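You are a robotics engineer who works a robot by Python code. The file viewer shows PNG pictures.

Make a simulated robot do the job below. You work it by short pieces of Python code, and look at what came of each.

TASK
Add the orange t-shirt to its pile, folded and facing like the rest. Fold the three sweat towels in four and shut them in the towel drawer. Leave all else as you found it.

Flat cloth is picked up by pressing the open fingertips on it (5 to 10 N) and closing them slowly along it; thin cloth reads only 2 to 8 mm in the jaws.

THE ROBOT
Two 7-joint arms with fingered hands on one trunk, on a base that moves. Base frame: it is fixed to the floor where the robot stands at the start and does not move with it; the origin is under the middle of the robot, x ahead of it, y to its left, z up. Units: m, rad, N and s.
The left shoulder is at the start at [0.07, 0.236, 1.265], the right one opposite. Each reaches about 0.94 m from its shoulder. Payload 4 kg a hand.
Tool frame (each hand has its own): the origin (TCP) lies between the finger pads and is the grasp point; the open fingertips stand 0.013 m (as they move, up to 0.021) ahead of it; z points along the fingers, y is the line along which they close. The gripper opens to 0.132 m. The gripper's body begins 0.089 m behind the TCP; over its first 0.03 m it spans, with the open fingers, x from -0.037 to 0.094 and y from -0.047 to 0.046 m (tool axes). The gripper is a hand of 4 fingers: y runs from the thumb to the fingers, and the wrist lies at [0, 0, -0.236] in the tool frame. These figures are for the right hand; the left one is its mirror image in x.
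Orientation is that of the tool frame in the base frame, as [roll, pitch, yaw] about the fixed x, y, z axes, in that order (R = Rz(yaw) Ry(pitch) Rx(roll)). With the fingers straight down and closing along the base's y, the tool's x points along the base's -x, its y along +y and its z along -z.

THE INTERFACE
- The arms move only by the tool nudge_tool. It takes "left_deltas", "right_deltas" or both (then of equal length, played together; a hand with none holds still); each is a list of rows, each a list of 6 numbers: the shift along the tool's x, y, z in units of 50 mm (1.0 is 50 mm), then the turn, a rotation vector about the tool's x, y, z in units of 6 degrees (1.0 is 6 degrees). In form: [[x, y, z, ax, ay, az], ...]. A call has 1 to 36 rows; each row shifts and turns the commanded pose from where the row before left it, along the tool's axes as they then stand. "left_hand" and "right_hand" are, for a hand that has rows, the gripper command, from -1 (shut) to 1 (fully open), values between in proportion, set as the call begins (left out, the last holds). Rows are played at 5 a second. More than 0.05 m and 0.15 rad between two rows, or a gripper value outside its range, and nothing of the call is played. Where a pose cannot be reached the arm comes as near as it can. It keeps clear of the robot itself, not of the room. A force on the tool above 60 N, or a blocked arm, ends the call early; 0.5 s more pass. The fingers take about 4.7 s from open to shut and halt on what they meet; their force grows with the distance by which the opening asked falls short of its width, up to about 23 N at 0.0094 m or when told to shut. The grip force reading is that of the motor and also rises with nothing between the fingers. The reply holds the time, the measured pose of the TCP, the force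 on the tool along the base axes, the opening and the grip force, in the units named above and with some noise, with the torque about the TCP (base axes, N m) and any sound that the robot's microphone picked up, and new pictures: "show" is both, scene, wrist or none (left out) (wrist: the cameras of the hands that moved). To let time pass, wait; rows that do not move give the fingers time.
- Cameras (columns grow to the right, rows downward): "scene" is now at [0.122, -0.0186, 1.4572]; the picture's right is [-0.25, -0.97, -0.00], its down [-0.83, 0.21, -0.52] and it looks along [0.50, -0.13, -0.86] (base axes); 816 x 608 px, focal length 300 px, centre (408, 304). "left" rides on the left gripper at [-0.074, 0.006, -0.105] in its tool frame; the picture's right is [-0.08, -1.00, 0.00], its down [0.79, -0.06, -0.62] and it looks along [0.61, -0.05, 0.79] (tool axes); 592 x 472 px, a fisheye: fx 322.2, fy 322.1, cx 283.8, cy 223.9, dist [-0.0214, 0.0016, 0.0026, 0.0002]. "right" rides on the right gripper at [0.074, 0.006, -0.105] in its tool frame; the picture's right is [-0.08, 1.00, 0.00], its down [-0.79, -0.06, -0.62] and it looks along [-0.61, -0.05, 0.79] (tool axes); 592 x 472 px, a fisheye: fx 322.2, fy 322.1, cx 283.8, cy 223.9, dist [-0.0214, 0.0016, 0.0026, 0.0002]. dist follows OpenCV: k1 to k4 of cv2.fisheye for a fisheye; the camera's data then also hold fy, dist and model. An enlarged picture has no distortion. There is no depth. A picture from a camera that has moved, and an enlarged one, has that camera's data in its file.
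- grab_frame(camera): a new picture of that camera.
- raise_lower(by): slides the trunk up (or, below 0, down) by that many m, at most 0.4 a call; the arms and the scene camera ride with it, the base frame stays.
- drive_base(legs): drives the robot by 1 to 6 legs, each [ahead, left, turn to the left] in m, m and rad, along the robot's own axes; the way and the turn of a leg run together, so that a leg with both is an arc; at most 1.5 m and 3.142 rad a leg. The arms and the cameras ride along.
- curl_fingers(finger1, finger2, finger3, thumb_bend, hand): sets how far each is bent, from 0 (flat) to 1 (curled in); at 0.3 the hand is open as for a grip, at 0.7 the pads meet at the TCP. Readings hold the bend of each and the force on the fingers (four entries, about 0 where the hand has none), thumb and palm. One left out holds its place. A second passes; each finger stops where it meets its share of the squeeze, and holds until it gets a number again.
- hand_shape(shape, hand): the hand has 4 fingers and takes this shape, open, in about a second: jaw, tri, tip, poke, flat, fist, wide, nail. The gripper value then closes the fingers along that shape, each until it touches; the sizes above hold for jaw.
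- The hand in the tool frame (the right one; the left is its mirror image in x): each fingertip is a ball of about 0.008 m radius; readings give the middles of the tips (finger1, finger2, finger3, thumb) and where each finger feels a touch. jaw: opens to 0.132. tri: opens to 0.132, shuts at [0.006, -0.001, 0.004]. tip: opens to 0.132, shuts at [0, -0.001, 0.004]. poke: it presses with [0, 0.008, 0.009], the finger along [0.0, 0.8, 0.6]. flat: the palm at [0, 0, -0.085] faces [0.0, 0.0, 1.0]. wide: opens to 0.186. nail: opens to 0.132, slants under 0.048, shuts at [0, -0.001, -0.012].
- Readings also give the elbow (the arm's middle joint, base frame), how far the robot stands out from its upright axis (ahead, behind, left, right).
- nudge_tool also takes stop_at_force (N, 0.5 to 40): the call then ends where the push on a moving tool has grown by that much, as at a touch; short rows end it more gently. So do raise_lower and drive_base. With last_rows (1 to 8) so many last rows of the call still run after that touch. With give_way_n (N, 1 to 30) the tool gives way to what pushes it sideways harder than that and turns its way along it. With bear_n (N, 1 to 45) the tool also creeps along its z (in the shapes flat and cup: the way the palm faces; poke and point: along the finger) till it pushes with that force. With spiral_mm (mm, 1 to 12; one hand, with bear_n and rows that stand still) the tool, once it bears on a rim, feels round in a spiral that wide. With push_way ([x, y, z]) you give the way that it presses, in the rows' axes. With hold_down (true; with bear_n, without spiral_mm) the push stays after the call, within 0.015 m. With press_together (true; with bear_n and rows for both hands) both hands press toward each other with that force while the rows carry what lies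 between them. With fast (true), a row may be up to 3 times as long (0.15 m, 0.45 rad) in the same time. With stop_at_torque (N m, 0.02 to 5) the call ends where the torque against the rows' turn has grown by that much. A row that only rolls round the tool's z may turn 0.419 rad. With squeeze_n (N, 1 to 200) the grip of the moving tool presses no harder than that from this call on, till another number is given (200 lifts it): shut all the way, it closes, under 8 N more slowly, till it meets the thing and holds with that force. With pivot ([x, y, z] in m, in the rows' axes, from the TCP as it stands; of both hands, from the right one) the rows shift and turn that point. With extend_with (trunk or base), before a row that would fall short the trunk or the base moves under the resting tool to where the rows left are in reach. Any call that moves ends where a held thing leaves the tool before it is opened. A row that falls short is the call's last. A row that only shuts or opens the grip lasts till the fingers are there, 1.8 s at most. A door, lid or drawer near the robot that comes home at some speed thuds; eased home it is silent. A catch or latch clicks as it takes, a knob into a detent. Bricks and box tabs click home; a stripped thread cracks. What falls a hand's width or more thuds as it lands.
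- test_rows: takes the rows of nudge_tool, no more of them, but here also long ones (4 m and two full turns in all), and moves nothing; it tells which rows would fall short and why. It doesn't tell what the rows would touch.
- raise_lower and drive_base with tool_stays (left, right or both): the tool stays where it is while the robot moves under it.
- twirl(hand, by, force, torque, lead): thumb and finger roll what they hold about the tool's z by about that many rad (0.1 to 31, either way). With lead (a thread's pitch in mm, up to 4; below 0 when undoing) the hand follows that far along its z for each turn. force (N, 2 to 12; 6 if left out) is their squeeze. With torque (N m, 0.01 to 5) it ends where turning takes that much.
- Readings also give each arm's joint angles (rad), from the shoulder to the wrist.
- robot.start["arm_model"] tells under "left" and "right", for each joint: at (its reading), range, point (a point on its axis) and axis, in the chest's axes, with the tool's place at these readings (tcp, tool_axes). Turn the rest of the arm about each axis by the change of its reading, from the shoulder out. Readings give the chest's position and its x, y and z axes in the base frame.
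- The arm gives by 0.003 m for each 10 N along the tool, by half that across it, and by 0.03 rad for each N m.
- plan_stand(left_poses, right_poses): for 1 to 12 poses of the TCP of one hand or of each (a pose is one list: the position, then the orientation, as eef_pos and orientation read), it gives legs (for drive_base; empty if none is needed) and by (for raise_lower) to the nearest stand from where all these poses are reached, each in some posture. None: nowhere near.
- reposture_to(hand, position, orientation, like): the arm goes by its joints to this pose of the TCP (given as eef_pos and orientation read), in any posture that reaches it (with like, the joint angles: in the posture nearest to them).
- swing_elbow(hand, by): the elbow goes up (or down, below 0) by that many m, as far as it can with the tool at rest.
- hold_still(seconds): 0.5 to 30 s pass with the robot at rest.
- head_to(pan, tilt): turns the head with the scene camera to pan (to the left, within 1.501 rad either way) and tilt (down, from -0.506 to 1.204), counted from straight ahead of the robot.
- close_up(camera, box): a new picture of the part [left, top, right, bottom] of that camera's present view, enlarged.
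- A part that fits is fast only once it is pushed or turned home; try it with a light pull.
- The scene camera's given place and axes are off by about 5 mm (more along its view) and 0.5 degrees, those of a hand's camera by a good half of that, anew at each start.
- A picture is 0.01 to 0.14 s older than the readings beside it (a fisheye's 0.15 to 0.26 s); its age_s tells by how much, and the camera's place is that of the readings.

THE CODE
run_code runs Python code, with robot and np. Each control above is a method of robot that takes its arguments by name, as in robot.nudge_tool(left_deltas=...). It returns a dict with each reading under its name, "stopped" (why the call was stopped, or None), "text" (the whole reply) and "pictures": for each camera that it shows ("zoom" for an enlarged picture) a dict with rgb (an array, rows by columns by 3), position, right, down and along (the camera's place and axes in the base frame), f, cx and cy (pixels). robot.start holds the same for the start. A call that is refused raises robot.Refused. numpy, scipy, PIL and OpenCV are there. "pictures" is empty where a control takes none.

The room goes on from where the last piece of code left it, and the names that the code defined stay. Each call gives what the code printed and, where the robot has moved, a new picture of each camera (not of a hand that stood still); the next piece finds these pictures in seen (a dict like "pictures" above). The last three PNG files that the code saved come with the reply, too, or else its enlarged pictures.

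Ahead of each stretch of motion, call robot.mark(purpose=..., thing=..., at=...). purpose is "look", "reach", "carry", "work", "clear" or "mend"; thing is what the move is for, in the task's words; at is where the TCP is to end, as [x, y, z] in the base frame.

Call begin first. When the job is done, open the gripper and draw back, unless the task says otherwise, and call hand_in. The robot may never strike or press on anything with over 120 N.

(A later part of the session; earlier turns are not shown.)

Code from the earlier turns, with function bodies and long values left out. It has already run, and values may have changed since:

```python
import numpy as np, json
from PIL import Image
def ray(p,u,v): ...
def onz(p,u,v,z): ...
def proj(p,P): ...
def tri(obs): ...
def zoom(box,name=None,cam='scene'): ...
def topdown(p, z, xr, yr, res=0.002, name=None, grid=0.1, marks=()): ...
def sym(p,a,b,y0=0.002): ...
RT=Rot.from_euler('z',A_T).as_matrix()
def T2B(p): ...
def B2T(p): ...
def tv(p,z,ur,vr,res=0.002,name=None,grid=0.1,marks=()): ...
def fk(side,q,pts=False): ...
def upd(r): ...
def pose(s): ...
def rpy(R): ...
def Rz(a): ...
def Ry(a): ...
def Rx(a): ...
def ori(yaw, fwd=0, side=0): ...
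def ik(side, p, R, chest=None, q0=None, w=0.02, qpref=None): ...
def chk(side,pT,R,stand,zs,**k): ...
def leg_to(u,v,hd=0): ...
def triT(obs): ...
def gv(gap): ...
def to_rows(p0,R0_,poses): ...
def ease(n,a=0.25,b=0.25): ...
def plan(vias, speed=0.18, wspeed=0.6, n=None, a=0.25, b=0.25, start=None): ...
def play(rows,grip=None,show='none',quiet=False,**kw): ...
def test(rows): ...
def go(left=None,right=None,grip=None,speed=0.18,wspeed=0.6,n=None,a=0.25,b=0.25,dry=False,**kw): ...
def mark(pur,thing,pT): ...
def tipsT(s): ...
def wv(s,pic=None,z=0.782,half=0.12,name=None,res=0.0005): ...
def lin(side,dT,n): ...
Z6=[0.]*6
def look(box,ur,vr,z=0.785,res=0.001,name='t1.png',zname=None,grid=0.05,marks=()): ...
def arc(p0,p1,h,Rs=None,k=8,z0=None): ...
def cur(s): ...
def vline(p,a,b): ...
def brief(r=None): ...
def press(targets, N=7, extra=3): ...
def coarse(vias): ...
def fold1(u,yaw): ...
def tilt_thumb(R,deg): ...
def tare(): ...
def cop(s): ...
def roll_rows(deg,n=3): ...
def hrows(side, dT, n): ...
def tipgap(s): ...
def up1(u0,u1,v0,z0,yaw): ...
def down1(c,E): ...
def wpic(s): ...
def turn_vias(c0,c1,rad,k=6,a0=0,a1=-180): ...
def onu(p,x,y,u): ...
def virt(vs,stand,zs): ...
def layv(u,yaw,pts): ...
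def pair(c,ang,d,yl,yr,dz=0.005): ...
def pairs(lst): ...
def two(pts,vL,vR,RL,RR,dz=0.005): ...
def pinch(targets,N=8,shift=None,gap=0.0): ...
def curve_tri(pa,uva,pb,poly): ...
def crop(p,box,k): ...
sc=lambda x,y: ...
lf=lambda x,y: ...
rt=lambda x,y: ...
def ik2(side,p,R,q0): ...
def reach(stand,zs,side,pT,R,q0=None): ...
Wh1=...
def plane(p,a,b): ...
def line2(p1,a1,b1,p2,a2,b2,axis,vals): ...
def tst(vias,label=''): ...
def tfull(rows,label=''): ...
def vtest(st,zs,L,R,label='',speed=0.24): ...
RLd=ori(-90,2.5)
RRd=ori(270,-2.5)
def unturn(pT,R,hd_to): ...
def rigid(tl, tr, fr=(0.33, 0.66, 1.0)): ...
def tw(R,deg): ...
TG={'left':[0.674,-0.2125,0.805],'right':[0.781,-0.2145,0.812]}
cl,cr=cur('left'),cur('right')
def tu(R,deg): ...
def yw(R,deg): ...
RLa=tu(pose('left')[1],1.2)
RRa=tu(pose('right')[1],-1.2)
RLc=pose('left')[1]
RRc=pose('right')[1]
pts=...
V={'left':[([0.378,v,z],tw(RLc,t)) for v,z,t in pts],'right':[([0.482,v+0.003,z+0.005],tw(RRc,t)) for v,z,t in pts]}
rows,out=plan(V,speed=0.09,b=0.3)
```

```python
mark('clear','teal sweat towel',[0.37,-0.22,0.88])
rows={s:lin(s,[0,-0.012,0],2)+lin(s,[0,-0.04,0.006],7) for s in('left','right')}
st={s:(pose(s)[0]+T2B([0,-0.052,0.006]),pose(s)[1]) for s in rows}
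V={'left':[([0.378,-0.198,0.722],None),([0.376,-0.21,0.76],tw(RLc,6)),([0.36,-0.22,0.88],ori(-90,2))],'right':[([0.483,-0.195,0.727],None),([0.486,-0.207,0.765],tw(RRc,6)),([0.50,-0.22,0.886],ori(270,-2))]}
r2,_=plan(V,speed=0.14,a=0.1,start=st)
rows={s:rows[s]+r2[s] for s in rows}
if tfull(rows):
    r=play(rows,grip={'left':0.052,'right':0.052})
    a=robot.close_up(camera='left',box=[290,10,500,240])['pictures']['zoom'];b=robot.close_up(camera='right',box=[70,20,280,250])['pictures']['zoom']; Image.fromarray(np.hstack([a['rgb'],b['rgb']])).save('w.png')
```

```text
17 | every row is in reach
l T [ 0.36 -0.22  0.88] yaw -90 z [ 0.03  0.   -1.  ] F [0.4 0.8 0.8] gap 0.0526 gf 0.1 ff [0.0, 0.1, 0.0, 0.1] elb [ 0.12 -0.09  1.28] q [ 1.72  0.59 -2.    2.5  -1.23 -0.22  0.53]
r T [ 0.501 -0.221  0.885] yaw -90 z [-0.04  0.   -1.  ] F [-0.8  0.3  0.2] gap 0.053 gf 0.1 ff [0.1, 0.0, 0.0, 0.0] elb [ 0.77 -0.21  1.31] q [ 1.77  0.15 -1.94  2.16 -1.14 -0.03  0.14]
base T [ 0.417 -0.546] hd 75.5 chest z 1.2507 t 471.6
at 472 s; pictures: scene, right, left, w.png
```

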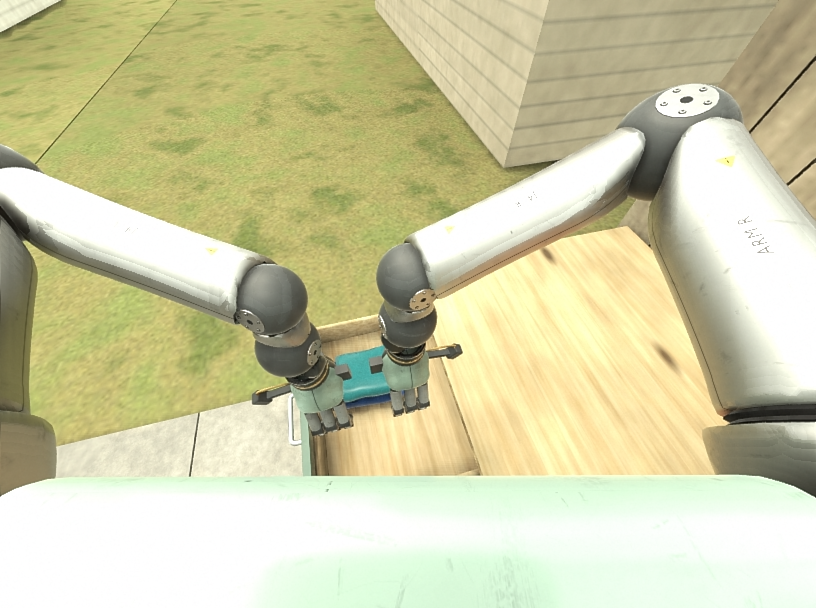

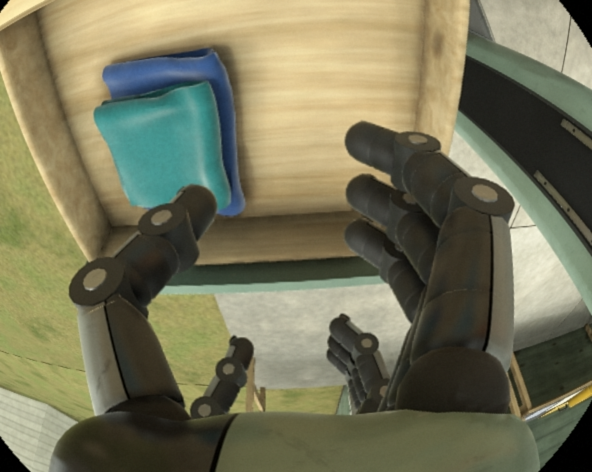

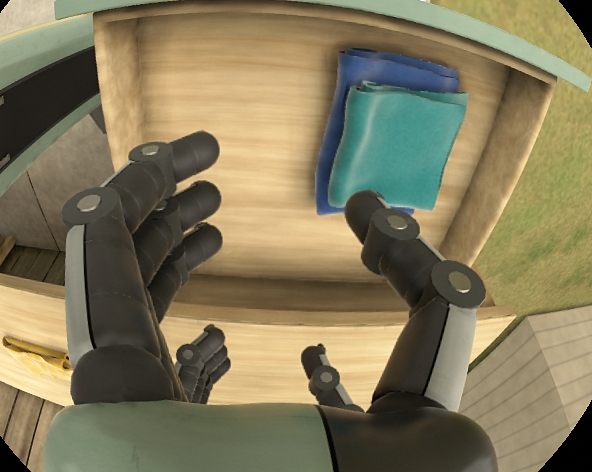

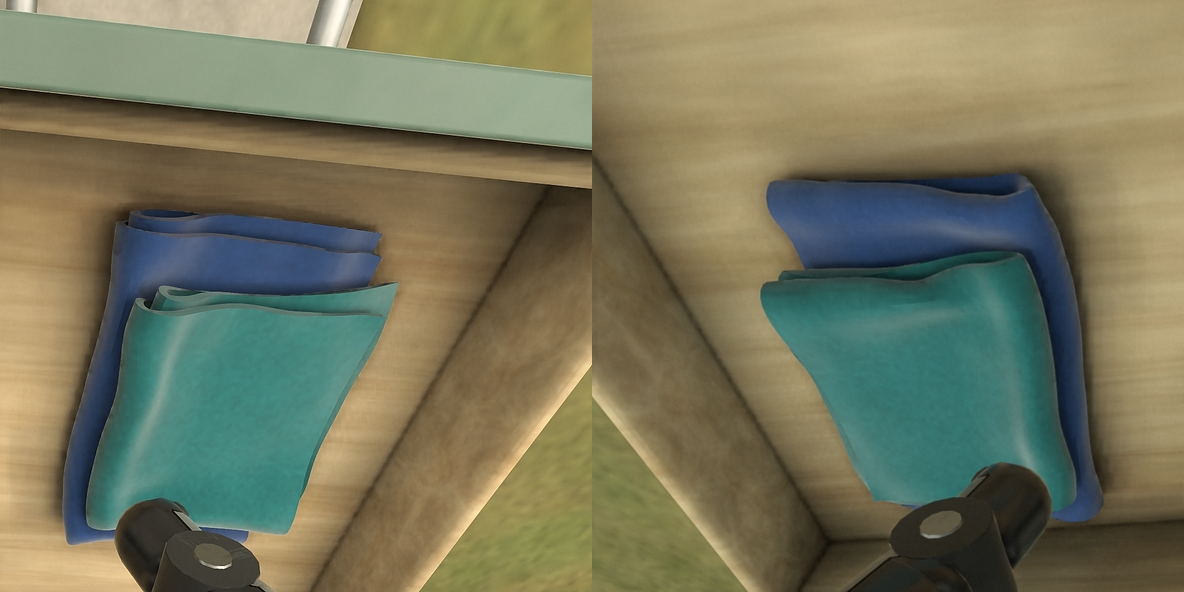

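```python
print([onu(Wh1,*xy,0.613).round(4) for xy in [(433,20),(420,90),(404,160),(331,356)]],'bottom',[onu(Wh1,*xy,0.613).round(4) for xy in [(248,50),(243,200)]])
pl=wpic('left');pr=wpic('right')
print('floor corner FL',triT([(pl,510,68),(pr,110,233)]),' FR',triT([(pl,137,16),(pr,414,204)]))
print('panel', triT([(pl,589,91),(pr,88,280)]))
RLy=ori(-180,0,-3);RRy=ori(180,0,3)
st=(0.42,-0.66,0)
vtest(st,1.25,[([0.845,-0.625,0.86],RLy),([0.845,-0.625,0.795],RLy),([0.845,-0.625,0.93],RLy)],[([0.85,-0.745,0.86],RRy),([0.85,-0.745,0.80],RRy),([0.85,-0.745,0.93],RRy)],'pinch')
st=(0.42,-0.66,88)
vtest(st,1.25,[([0.385,-0.21,0.9],RLd),([0.385,-0.21,0.75],RLd),([0.385,-0.28,0.675],RLd)],[([0.495,-0.21,0.9],RRd),([0.495,-0.21,0.75],RRd),([0.495,-0.28,0.68],RRd)],'lay')
```

```text
[array([ 0.613 , -0.0755,  0.7505]), array([ 0.613 , -0.1185,  0.7509]), array([ 0.613, -0.165,  0.752]), array([ 0.613 , -0.4112,  0.7482])] bottom [array([ 0.613 , -0.1173,  0.6227]), array([ 0.613 , -0.2548,  0.6214])]
floor corner FL (array([0.3001, 0.058 , 0.6485]), array([0.0096, 0.0096]))  FR (array([ 0.2942, -0.3959,  0.6206]), array([0.0049, 0.0049]))
panel (array([0.2801, 0.0864, 0.7385]), array([0.006, 0.006]))
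pinch (0.42, -0.66, 0) 1.25 14 | every row is in reach
lay (0.42, -0.66, 88) 1.25 14 | every row is in reach
at 472 s; pictures: scene
```

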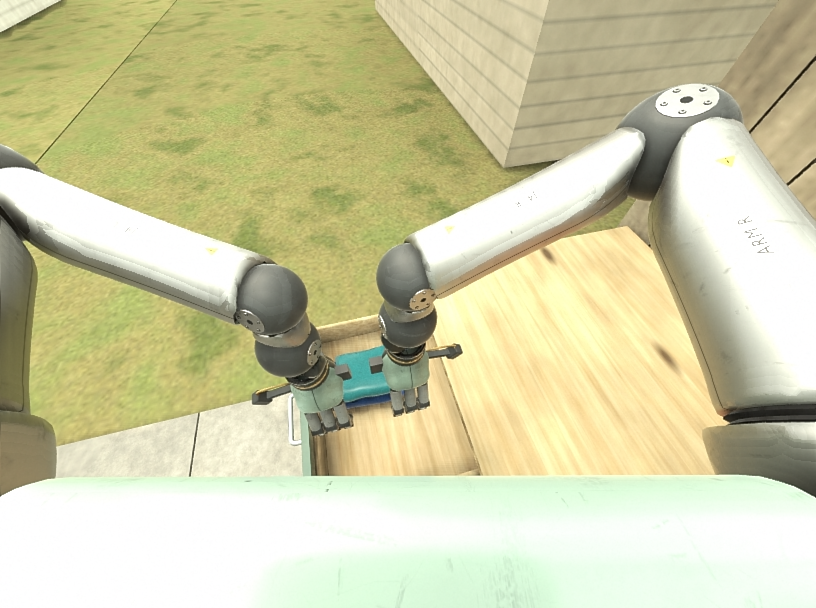

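```python
mark('reach','yellow sweat towel',[0.72,-0.52,0.88])
r=robot.drive_base(legs=[leg_to(0.42,-0.66,0)]); brief(r)
p,Z=look(None,(0.72,1.02),(-0.86,-0.50),z=0.798,res=0.0005,zname='z.png')
```

```text
l T [ 0.726 -0.521  0.88 ] yaw -165 z [ 0.01 -0.03 -1.  ] F [ 0.9 -0.2  1.1] gap 0.0526 gf 0.1 ff [0.1, 0.0, 0.0, 0.0] elb [ 0.8  -0.26  1.28] q [ 1.72  0.59 -2.    2.5  -1.24 -0.22  0.53]
r T [ 0.762 -0.658  0.885] yaw -165 z [-0.01  0.04 -1.  ] F [0.4 0.6 0.5] gap 0.053 gf 0.1 ff [0.0, 0.0, 0.0, 0.0] elb [ 0.84 -0.92  1.31] q [ 1.77  0.15 -1.94  2.16 -1.14 -0.03  0.14]
base T [ 0.425 -0.663] hd 0.1 chest z 1.2503 t 475.4
at 475 s; pictures: scene, right, left, z.png, t1.png
```

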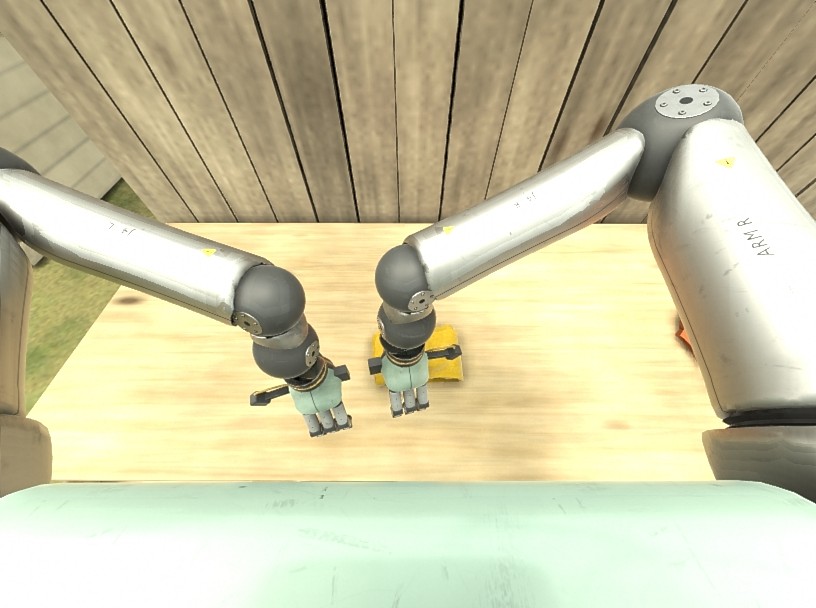

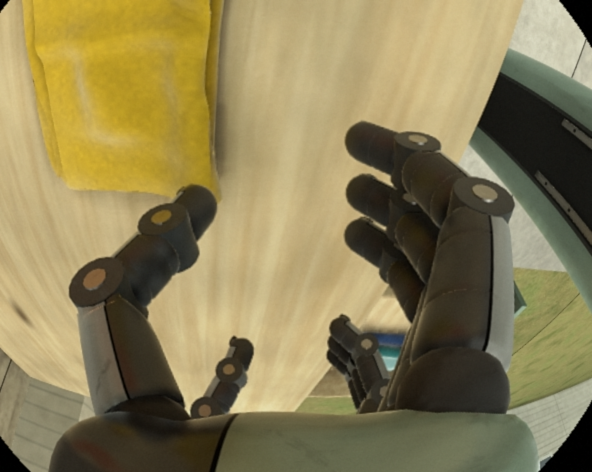

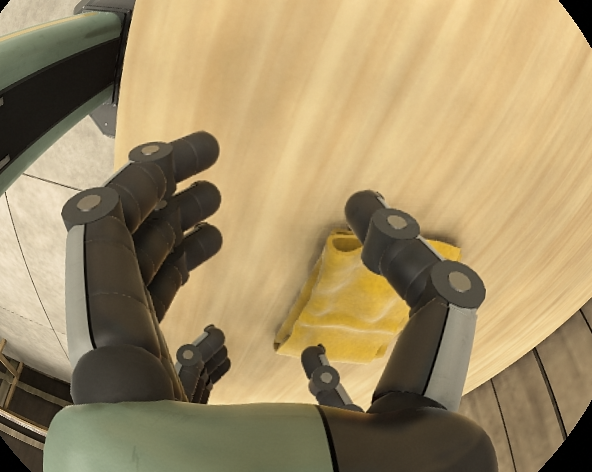

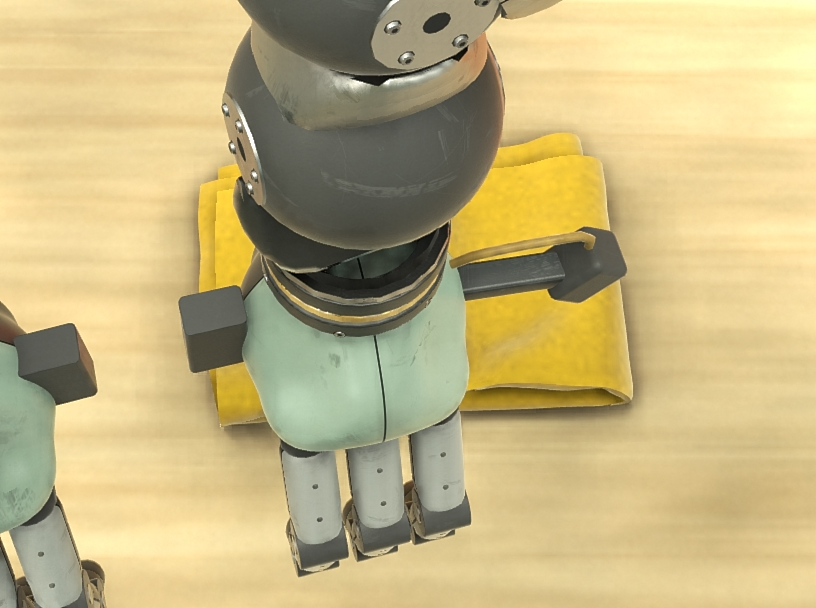

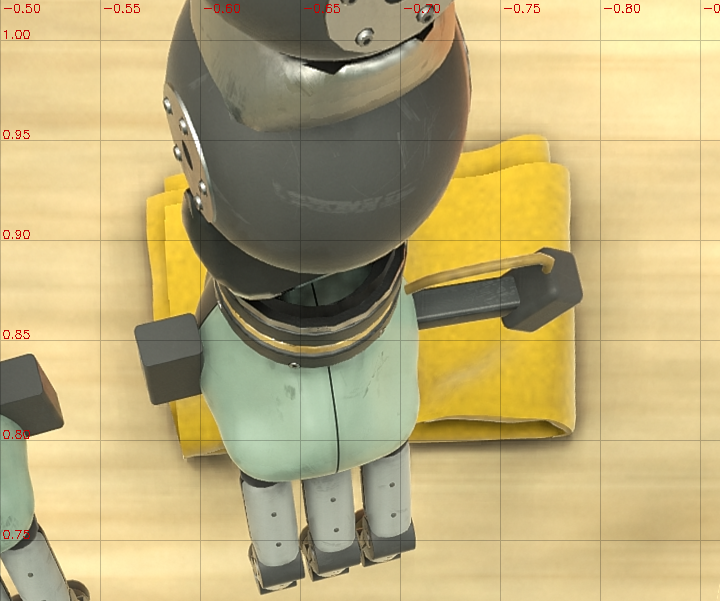

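```python
RLy=ori(-176.5,0,-4);RRy=ori(183.5,0,4)
V={'left':[([0.848,-0.629,0.86],RLy)],'right':[([0.865,-0.747,0.866],RRy)]}
rows,out=plan(V,speed=0.15)
if tfull(rows):
    mark('reach','yellow sweat towel',[0.848,-0.629,0.86])
    r=play(rows,grip={'left':0.07,'right':0.07})
    pl=wpic('left'); pr=wpic('right')
    tv(pl,0.797,(0.74,1.0),(-0.85,-0.52),0.0005,'t1.png',0.05,tipsT('left')); tv(pr,0.803,(0.74,1.0),(-0.85,-0.52),0.0005,'t2.png',0.05,tipsT('right'))
```

```text
8 | every row is in reach
l T [ 0.848 -0.629  0.86 ] yaw -177 z [-0.   -0.07 -1.  ] F [ 0.8 -0.2  0.7] gap 0.0686 gf 0.0 ff [0.0, 0.1, 0.0, 0.0] elb [ 0.83 -0.34  1.27] q [ 1.66  0.33 -1.94  1.96 -1.16 -0.05  0.09]
r T [ 0.865 -0.747  0.866] yaw -176 z [-0.    0.07 -1.  ] F [0.3 0.8 0.3] gap 0.0684 gf 0.1 ff [0.1, 0.0, 0.0, 0.0] elb [ 0.82 -1.02  1.3 ] q [ 1.75  0.44 -2.04  1.99 -1.08 -0.01 -0.12]
base T [ 0.425 -0.663] hd 0.1 chest z 1.2542 t 478.4
at 478 s; pictures: scene, right, left, t1.png, t2.png
```

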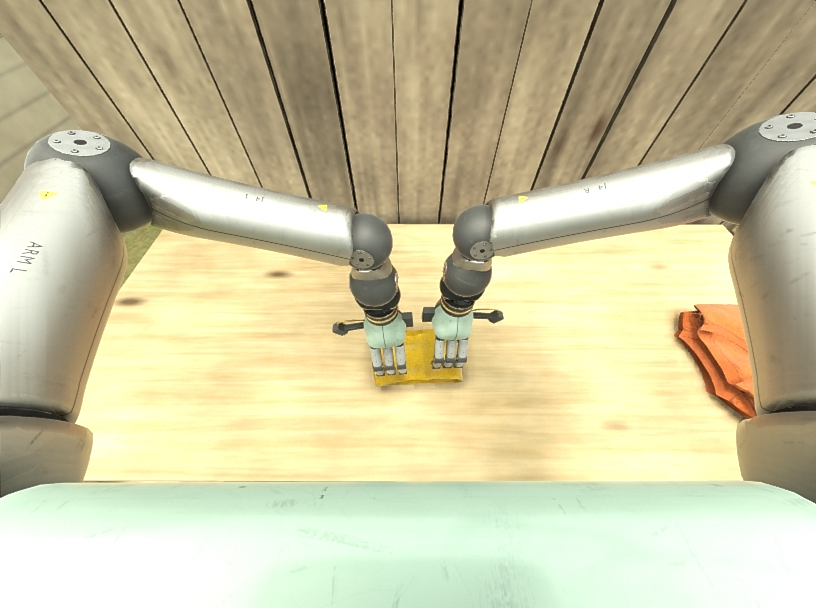

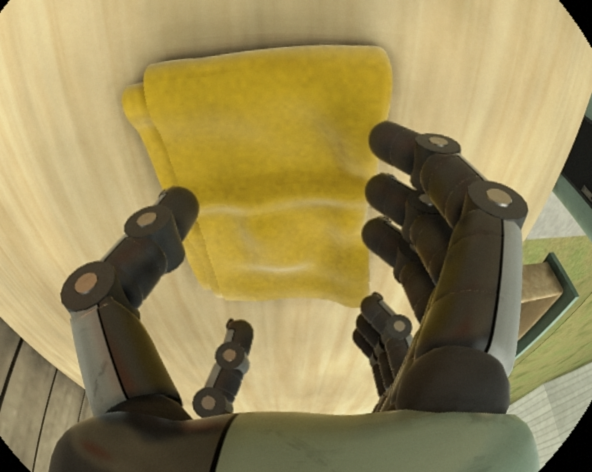

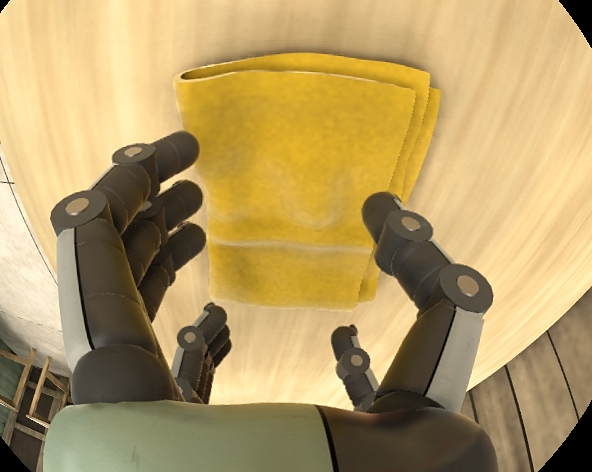

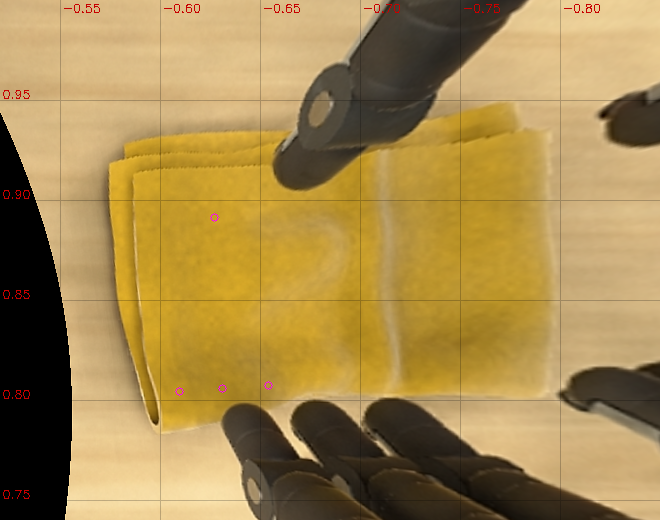

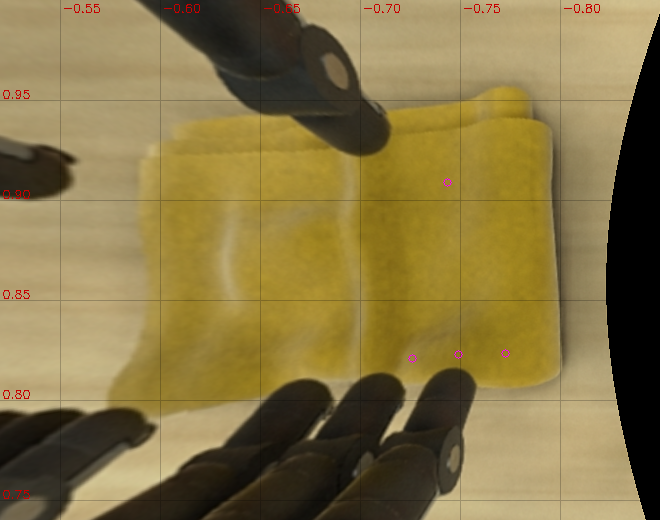

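```python
TG={'left':[0.845,-0.631,0.813],'right':[0.861,-0.747,0.819]}
mark('reach','yellow sweat towel',[0.845,-0.631,0.803])
r=pinch(TG,N=8)
```

```text
l T [ 0.845 -0.632  0.804] yaw -177 z [-0.   -0.07 -1.  ] F [0.8 0.8 5.7] gap 0.0697 gf 0.1 ff [0.0, 0.1, 0.0, 0.0] elb [ 0.83 -0.35  1.24] q [ 1.57  0.29 -2.01  1.88 -1.08 -0.13  0.04]
r T [ 0.86  -0.747  0.81 ] yaw -176 z [-0.01  0.07 -1.  ] F [0.2 0.3 6.6] gap 0.0693 gf 0.1 ff [0.0, 0.0, 0.0, 0.1] elb [ 0.82 -1.01  1.26] q [ 1.66  0.4  -2.12  1.93 -0.99 -0.08 -0.16]
base T [ 0.425 -0.663] hd 0.1 chest z 1.2491 t 483.3
cop {'left': array([-5.000e-03,  5.000e-03,  5.056e+00]), 'right': array([5.000e-03, 9.000e-03, 6.319e+00])}
l T [ 0.845 -0.633  0.802] yaw -177 z [ 0.01 -0.07 -1.  ] F [ 1.5 -2.3  7.3] gap 0.0185 gf 22.4 ff [0.0, 0.0, 0.1, 0.0] elb [ 0.83 -0.35  1.23] q [ 1.56  0.29 -2.01  1.88 -1.08 -0.14  0.04]
r T [ 0.86  -0.744  0.809] yaw -176 z [-0.    0.07 -1.  ] F [-0.7  2.3  8.4] gap 0.015 gf 23.4 ff [0.0, 0.0, 0.0, 0.1] elb [ 0.82 -1.01  1.26] q [ 1.66  0.4  -2.12  1.93 -0.99 -0.09 -0.16]
base T [ 0.425 -0.663] hd 0.1 chest z 1.2491 t 492.2
{'left': 0.036, 'right': 0.0313}
at 492 s; pictures: scene, right, left
```

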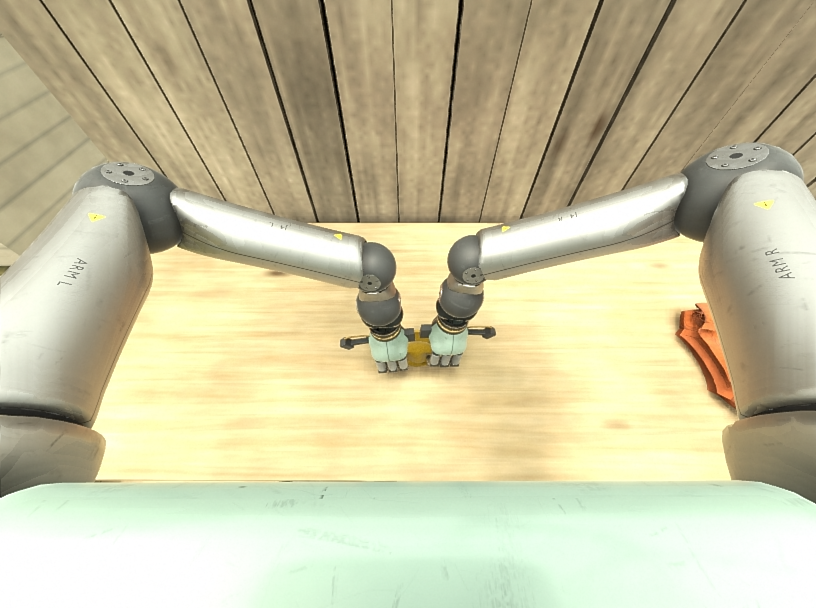

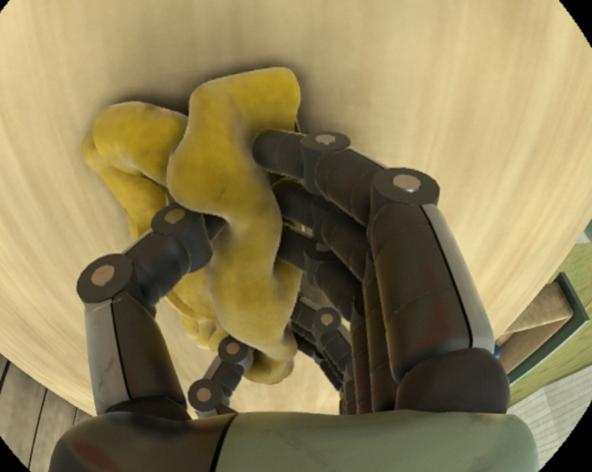

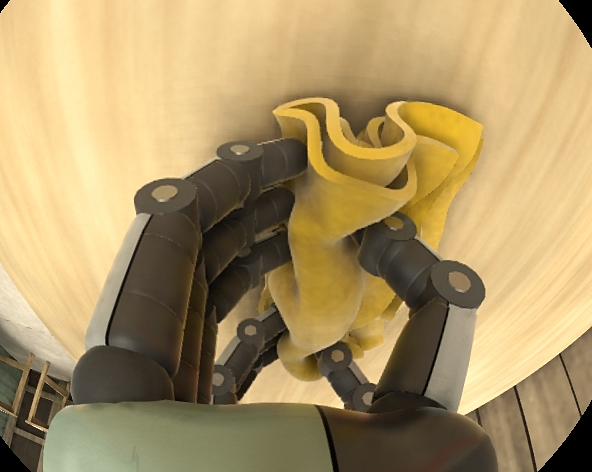

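```python
cl,cr=cur('left'),cur('right')
RLa=tw(pose('left')[1],-0.8);RRa=tw(pose('right')[1],0.8)
mark('carry','yellow sweat towel',[0.84,-0.615,0.90])
V={'left':[(cl+[0,-0.001,0.02],None),(cl+[-0.002,0.003,0.07],RLa),(cl+[-0.008,0.012,0.10],RLa)],'right':[(cr+[0,0.001,0.019],None),(cr+[-0.002,0.007,0.069],RRa),(cr+[-0.008,0.016,0.099],RRa)]}
rows,out=plan(V,speed=0.07)
if tfull(rows):
    r=play(rows); print(tipgap('left'),tipgap('right'))
    Z=zoom([330,290,500,420],'z.png')
```

```text
10 | every row is in reach
l T [ 0.838 -0.62   0.899] yaw -177 z [-0.   -0.09 -1.  ] F [ 0.8 -2.1  0.3] gap 0.0176 gf 22.6 ff [0.0, 0.0, 0.0, 0.0] elb [ 0.82 -0.32  1.3 ] q [ 1.73  0.39 -1.89  2.06 -1.19  0.    0.14]
r T [ 0.852 -0.729  0.905] yaw -176 z [-0.    0.09 -1.  ] F [-0.3  2.6  0. ] gap 0.0139 gf 22.7 ff [0.1, 0.0, 0.1, 0.0] elb [ 0.81 -1.02  1.32] q [ 1.83  0.44 -2.    2.07 -1.1   0.06 -0.03]
base T [ 0.425 -0.663] hd 0.1 chest z 1.2505 t 494.6
0.0341 0.0308
at 495 s; pictures: scene, right, left, z.png
```

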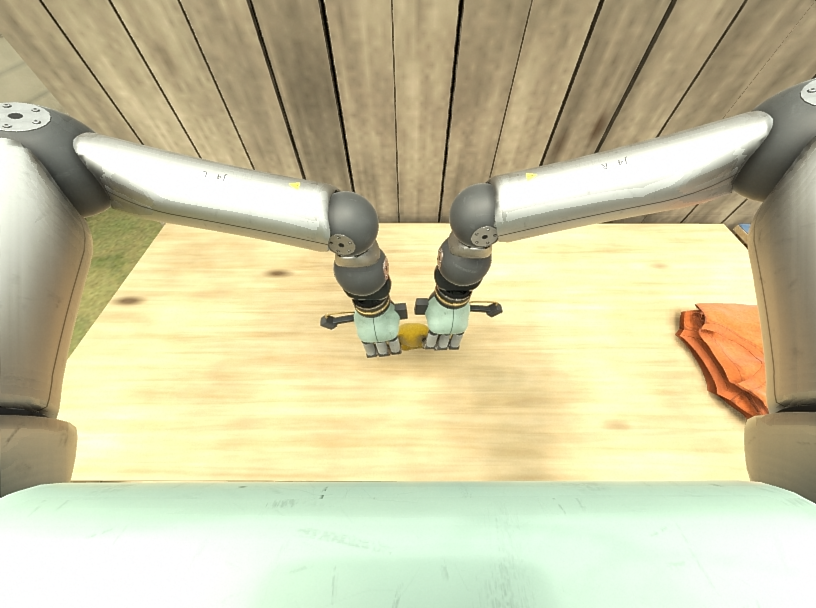

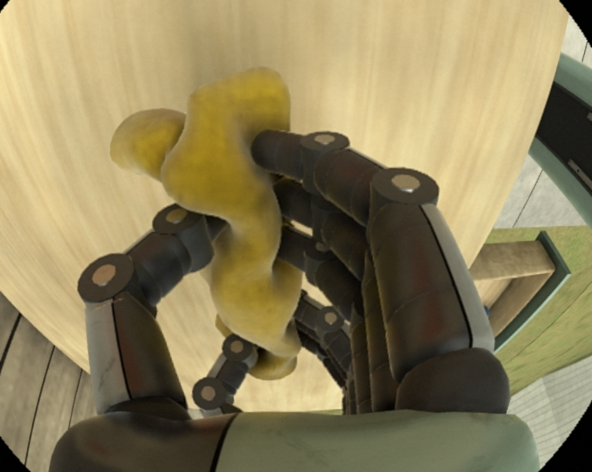

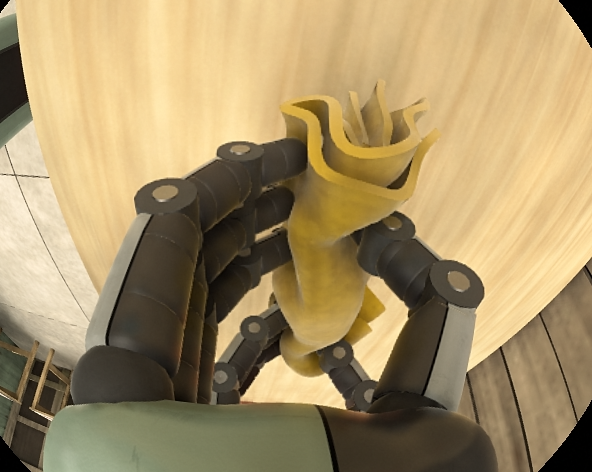

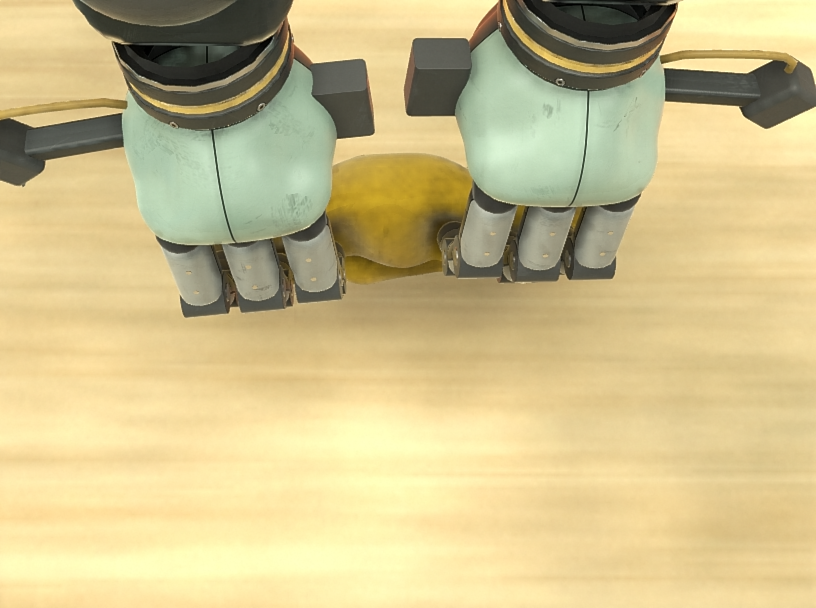

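```python
mark('carry','yellow sweat towel',[0.388,-0.235,0.90])
r=robot.drive_base(legs=[leg_to(0.406,-0.65,86.5)]); brief(r); print(tipgap('left'),tipgap('right'))
Z=zoom([290,270,530,450],'z.png')
a=robot.close_up(camera='left',box=[250,40,460,220])['pictures']['zoom'];b=robot.close_up(camera='right',box=[90,40,330,220])['pictures']['zoom']; Image.fromarray(np.hstack([a['rgb'],b['rgb']])).save('w.png')
```

```text
l T [ 0.398 -0.232  0.899] yaw -92 z [ 0.09 -0.01 -1.  ] F [2.5 0.8 0.6] gap 0.0161 gf 22.7 ff [0.0, 0.0, 0.0, 0.1] elb [ 0.1  -0.22  1.3 ] q [ 1.74  0.39 -1.89  2.06 -1.19  0.    0.14]
r T [ 0.508 -0.227  0.905] yaw -92 z [-0.09  0.   -1.  ] F [-2.9 -0.1  0.3] gap 0.013 gf 23.3 ff [0.0, 0.0, 0.1, 0.1] elb [ 0.79 -0.29  1.32] q [ 1.83  0.44 -2.    2.07 -1.1   0.06 -0.03]
base T [ 0.403 -0.645] hd 85.2 chest z 1.2505 t 499.4
0.0343 0.0295
at 500 s; pictures: scene, right, left, z.png, w.png
```

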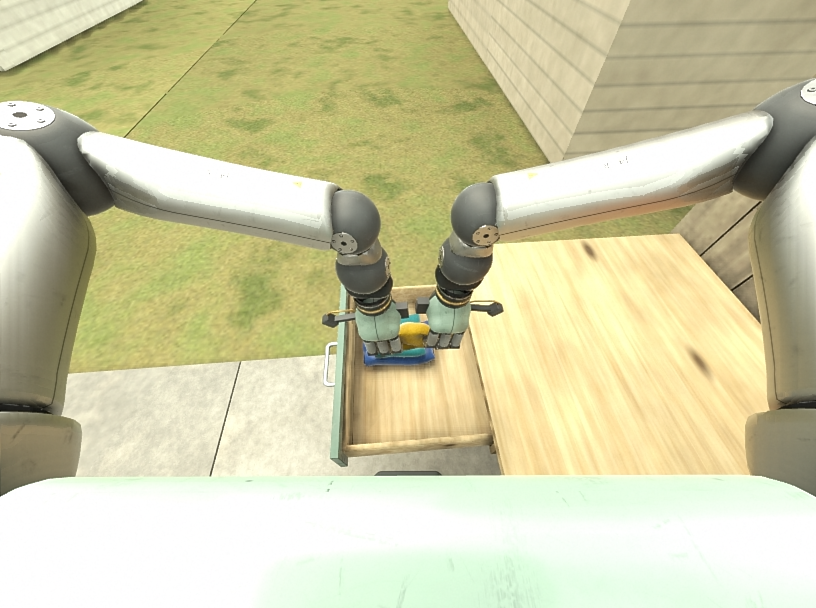

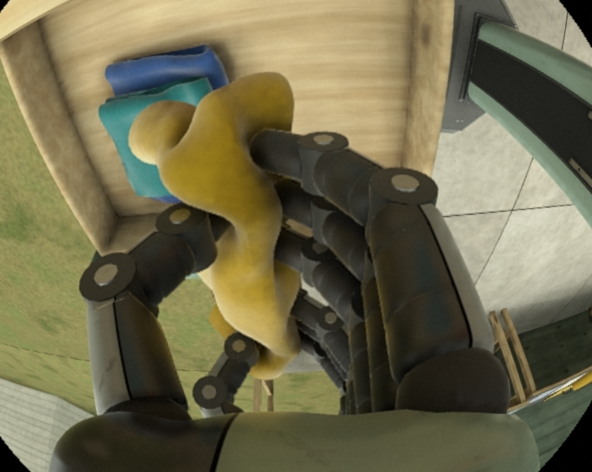

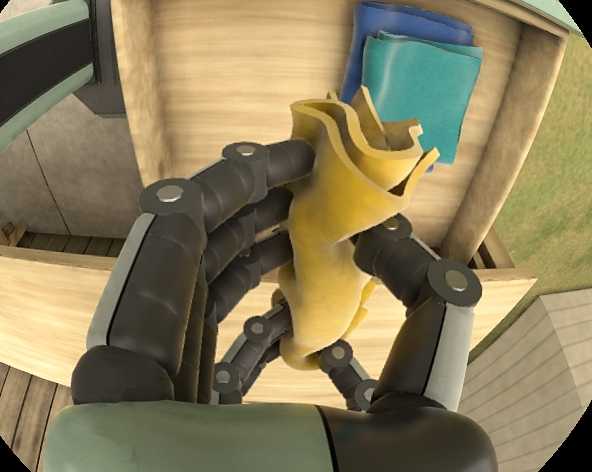

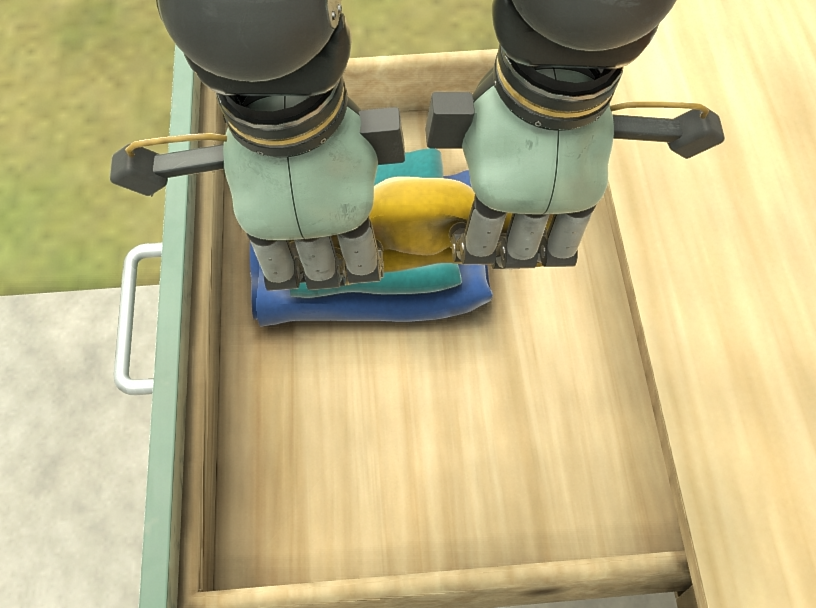

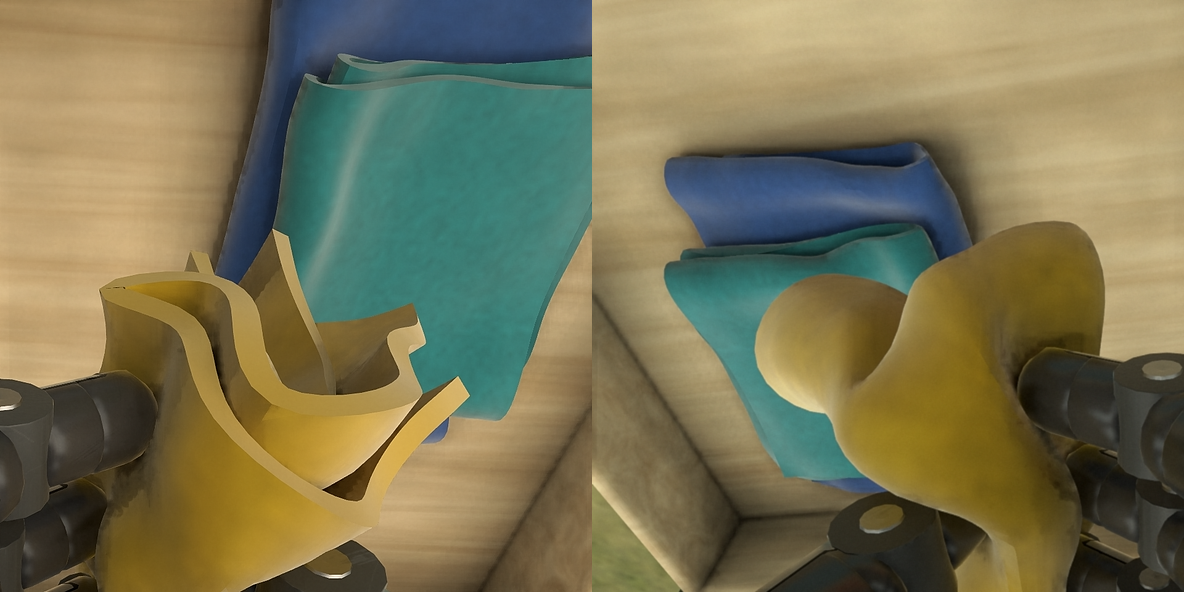

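```python
print('panel inner',[B2T(onz(Z,*xy,0.751)).round(3) for xy in [(186,300),(172,500)]],'outer',[B2T(onz(Z,*xy,0.751)).round(3) for xy in [(159,300),(145,500)]])
print('table edge',[B2T(onz(Z,*xy,0.78)).round(3) for xy in [(640,300),(686,500)]])
for s in('left','right'):
    p_,R_=pose(s); sg_=-1 if s=='left' else 1
    c_=p_+R_@[sg_*0.094,0.006,-0.105]; print(s,B2T(c_).round(3),proj(Z,c_[None]).round(0))
print('cams',B2T(onz(Z,110,160,1.0)).round(3),B2T(onz(Z,723,135,1.0)).round(3))
print('blue spine',[B2T(onz(Z,*xy,0.655)).round(3) for xy in [(262,325),(400,322),(490,303)]],'right wall',[B2T(onz(Z,*xy,0.722)).round(3) for xy in [(215,590),(680,550)]])
```

```text
panel inner [array([ 0.283, -0.181,  0.751]), array([ 0.279, -0.325,  0.751])] outer [array([ 0.263, -0.179,  0.751]), array([ 0.261, -0.324,  0.751])]
table edge [array([ 0.613, -0.222,  0.78 ]), array([ 0.612, -0.361,  0.78 ])]
left [ 0.295 -0.235  0.995] [[124. 192.]]
right [ 0.61  -0.236  1.001] [[721. 145.]]
cams [ 0.288 -0.217  1.   ] [ 0.614 -0.229  1.   ]
blue spine [array([ 0.329, -0.162,  0.655]), array([ 0.445, -0.169,  0.655]), array([ 0.522, -0.159,  0.655])] right wall [array([ 0.305, -0.378,  0.722]), array([ 0.617, -0.379,  0.722])]
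at 500 s; pictures: none, as the robot has not moved
```

```python
RLc=Rz(0)@pose('left')[1];RRc=pose('right')[1]
pts=[(-0.23,0.82),(-0.222,0.745),(-0.232,0.718),(-0.258,0.696),(-0.279,0.683)]
V={'left':[([0.389,v,z],None) for v,z in pts],'right':[([0.498,v+0.005,z+0.005],None) for v,z in pts]}
rows,out=plan(V,speed=0.085,b=0.3)
if tfull(rows):
    mark('carry','yellow sweat towel',[0.389,-0.283,0.671])
    r=play(rows,quiet=True)
    if not r.get('stopped'):
        r=play({s:lin(s,[0,-0.005,-0.012],4) for s in('left','right')},stop_at_force=2.5)
    print(tipgap('left'),tipgap('right'))
    Z=zoom([290,290,530,470],'z.png')
```

```text
19 | every row is in reach
STOPPED: stopped in row 4 (right hand): the force on the tool changed by as much as was asked; the commanded pose now lies on the row's line, as far along as the tool got
| stopped in row 4 (right hand): the force on the tool changed by as much as was asked; the commanded pose now lies on the row's line, as far along as the tool got
l T [ 0.389 -0.283  0.674] yaw -92 z [ 0.08 -0.01 -1.  ] F [0.8 0.1 1.7] gap 0.0158 gf 22.5 ff [0.0, 0.1, 0.1, 0.0] elb [ 0.13 -0.23  1.14] q [ 1.3   0.29 -2.15  1.78 -0.88 -0.38 -0.1 ]
r T [ 0.498 -0.279  0.679] yaw -91 z [-0.09  0.01 -1.  ] F [-1.5  0.5  2.4] gap 0.013 gf 22.8 ff [0.0, 0.0, 0.0, 0.0] elb [ 0.75 -0.28  1.17] q [ 1.38  0.3  -2.24  1.8  -0.8  -0.32 -0.21]
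base T [ 0.403 -0.645] hd 85.2 chest z 1.2505 t 505.9
0.0324 0.0295
at 507 s; pictures: scene, right, left, z.png
```

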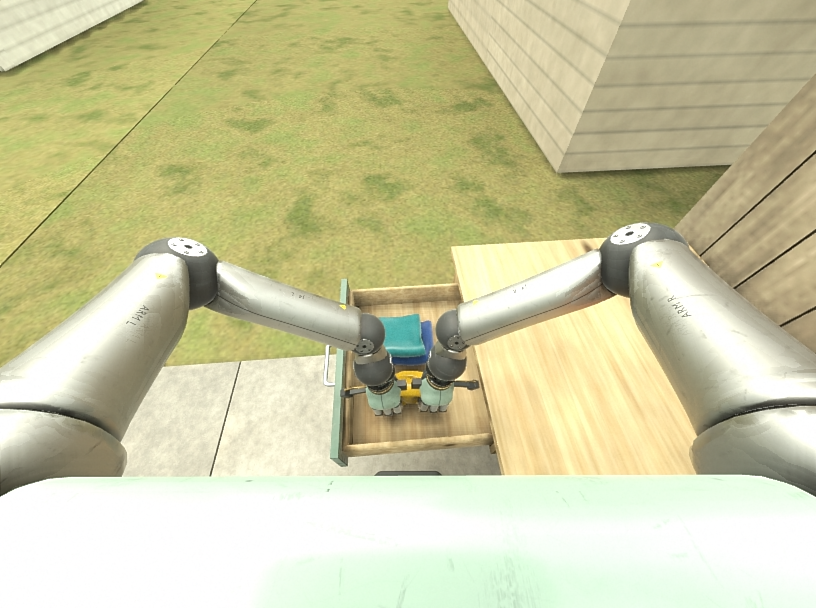

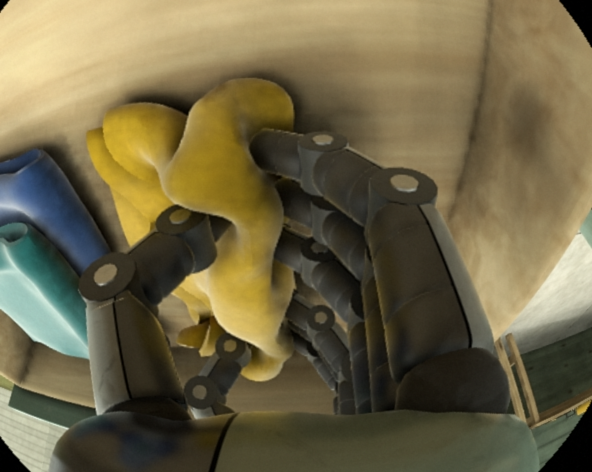

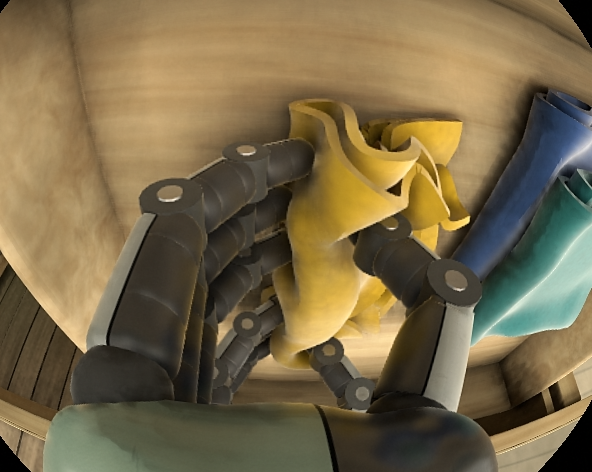

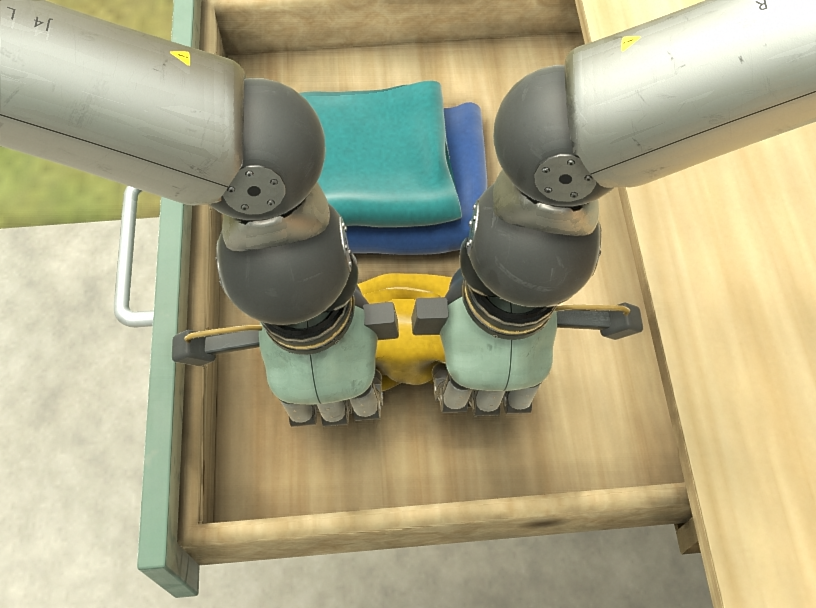

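```python
mark('clear','yellow sweat towel',[0.385,-0.29,0.80])
r=play({s:lin(s,[0,-0.008,0],10)+[Z6]*1 for s in('left','right')},grip={'left':0.072,'right':0.072},bear_n=2.5)
pl1=wpic('left');pr1=wpic('right')
cl,cr=cur('left'),cur('right')
rows,out=plan({'left':[(cl+[0.002,0,0.03],None),([0.388,-0.292,0.80],None)],'right':[(cr+[-0.002,0,0.03],None),([0.498,-0.288,0.805],None)]},speed=0.12)
if tfull(rows): r=play(rows)
Image.fromarray(np.hstack([pl1['rgb'],pr1['rgb']])).save('w.png')
```

```text
l T [ 0.389 -0.291  0.671] yaw -92 z [ 0.08 -0.01 -1.  ] F [0.2 1.1 1.4] gap 0.0645 gf 0.3 ff [0.0, 0.0, 0.1, 0.0] elb [ 0.13 -0.23  1.14] q [ 1.28  0.29 -2.15  1.8  -0.88 -0.4  -0.09]
r T [ 0.497 -0.286  0.675] yaw -91 z [-0.09  0.01 -1.  ] F [-0.4  0.6  1.5] gap 0.0726 gf 0.0 ff [0.1, 0.0, 0.1, 0.1] elb [ 0.75 -0.28  1.16] q [ 1.36  0.3  -2.24  1.81 -0.8  -0.34 -0.2 ]
base T [ 0.403 -0.645] hd 85.2 chest z 1.2505 t 510.6
 7 | every row is in reach
l T [ 0.388 -0.292  0.799] yaw -92 z [ 0.08 -0.01 -1.  ] F [0.3 0.9 0.7] gap 0.0711 gf 0.2 ff [0.0, 0.0, 0.0, 0.0] elb [ 0.11 -0.22  1.22] q [ 1.52  0.35 -2.01  2.1  -1.1  -0.28  0.17]
r T [ 0.498 -0.288  0.806] yaw -92 z [-0.09  0.   -1.  ] F [-0.5  0.2  0.3] gap 0.0726 gf 0.1 ff [0.1, 0.0, 0.1, 0.0] elb [ 0.78 -0.27  1.25] q [ 1.62  0.38 -2.1   2.11 -1.   -0.23  0.02]
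base T [ 0.403 -0.645] hd 85.2 chest z 1.251 t 512.3
at 512 s; pictures: scene, right, left, w.png
```

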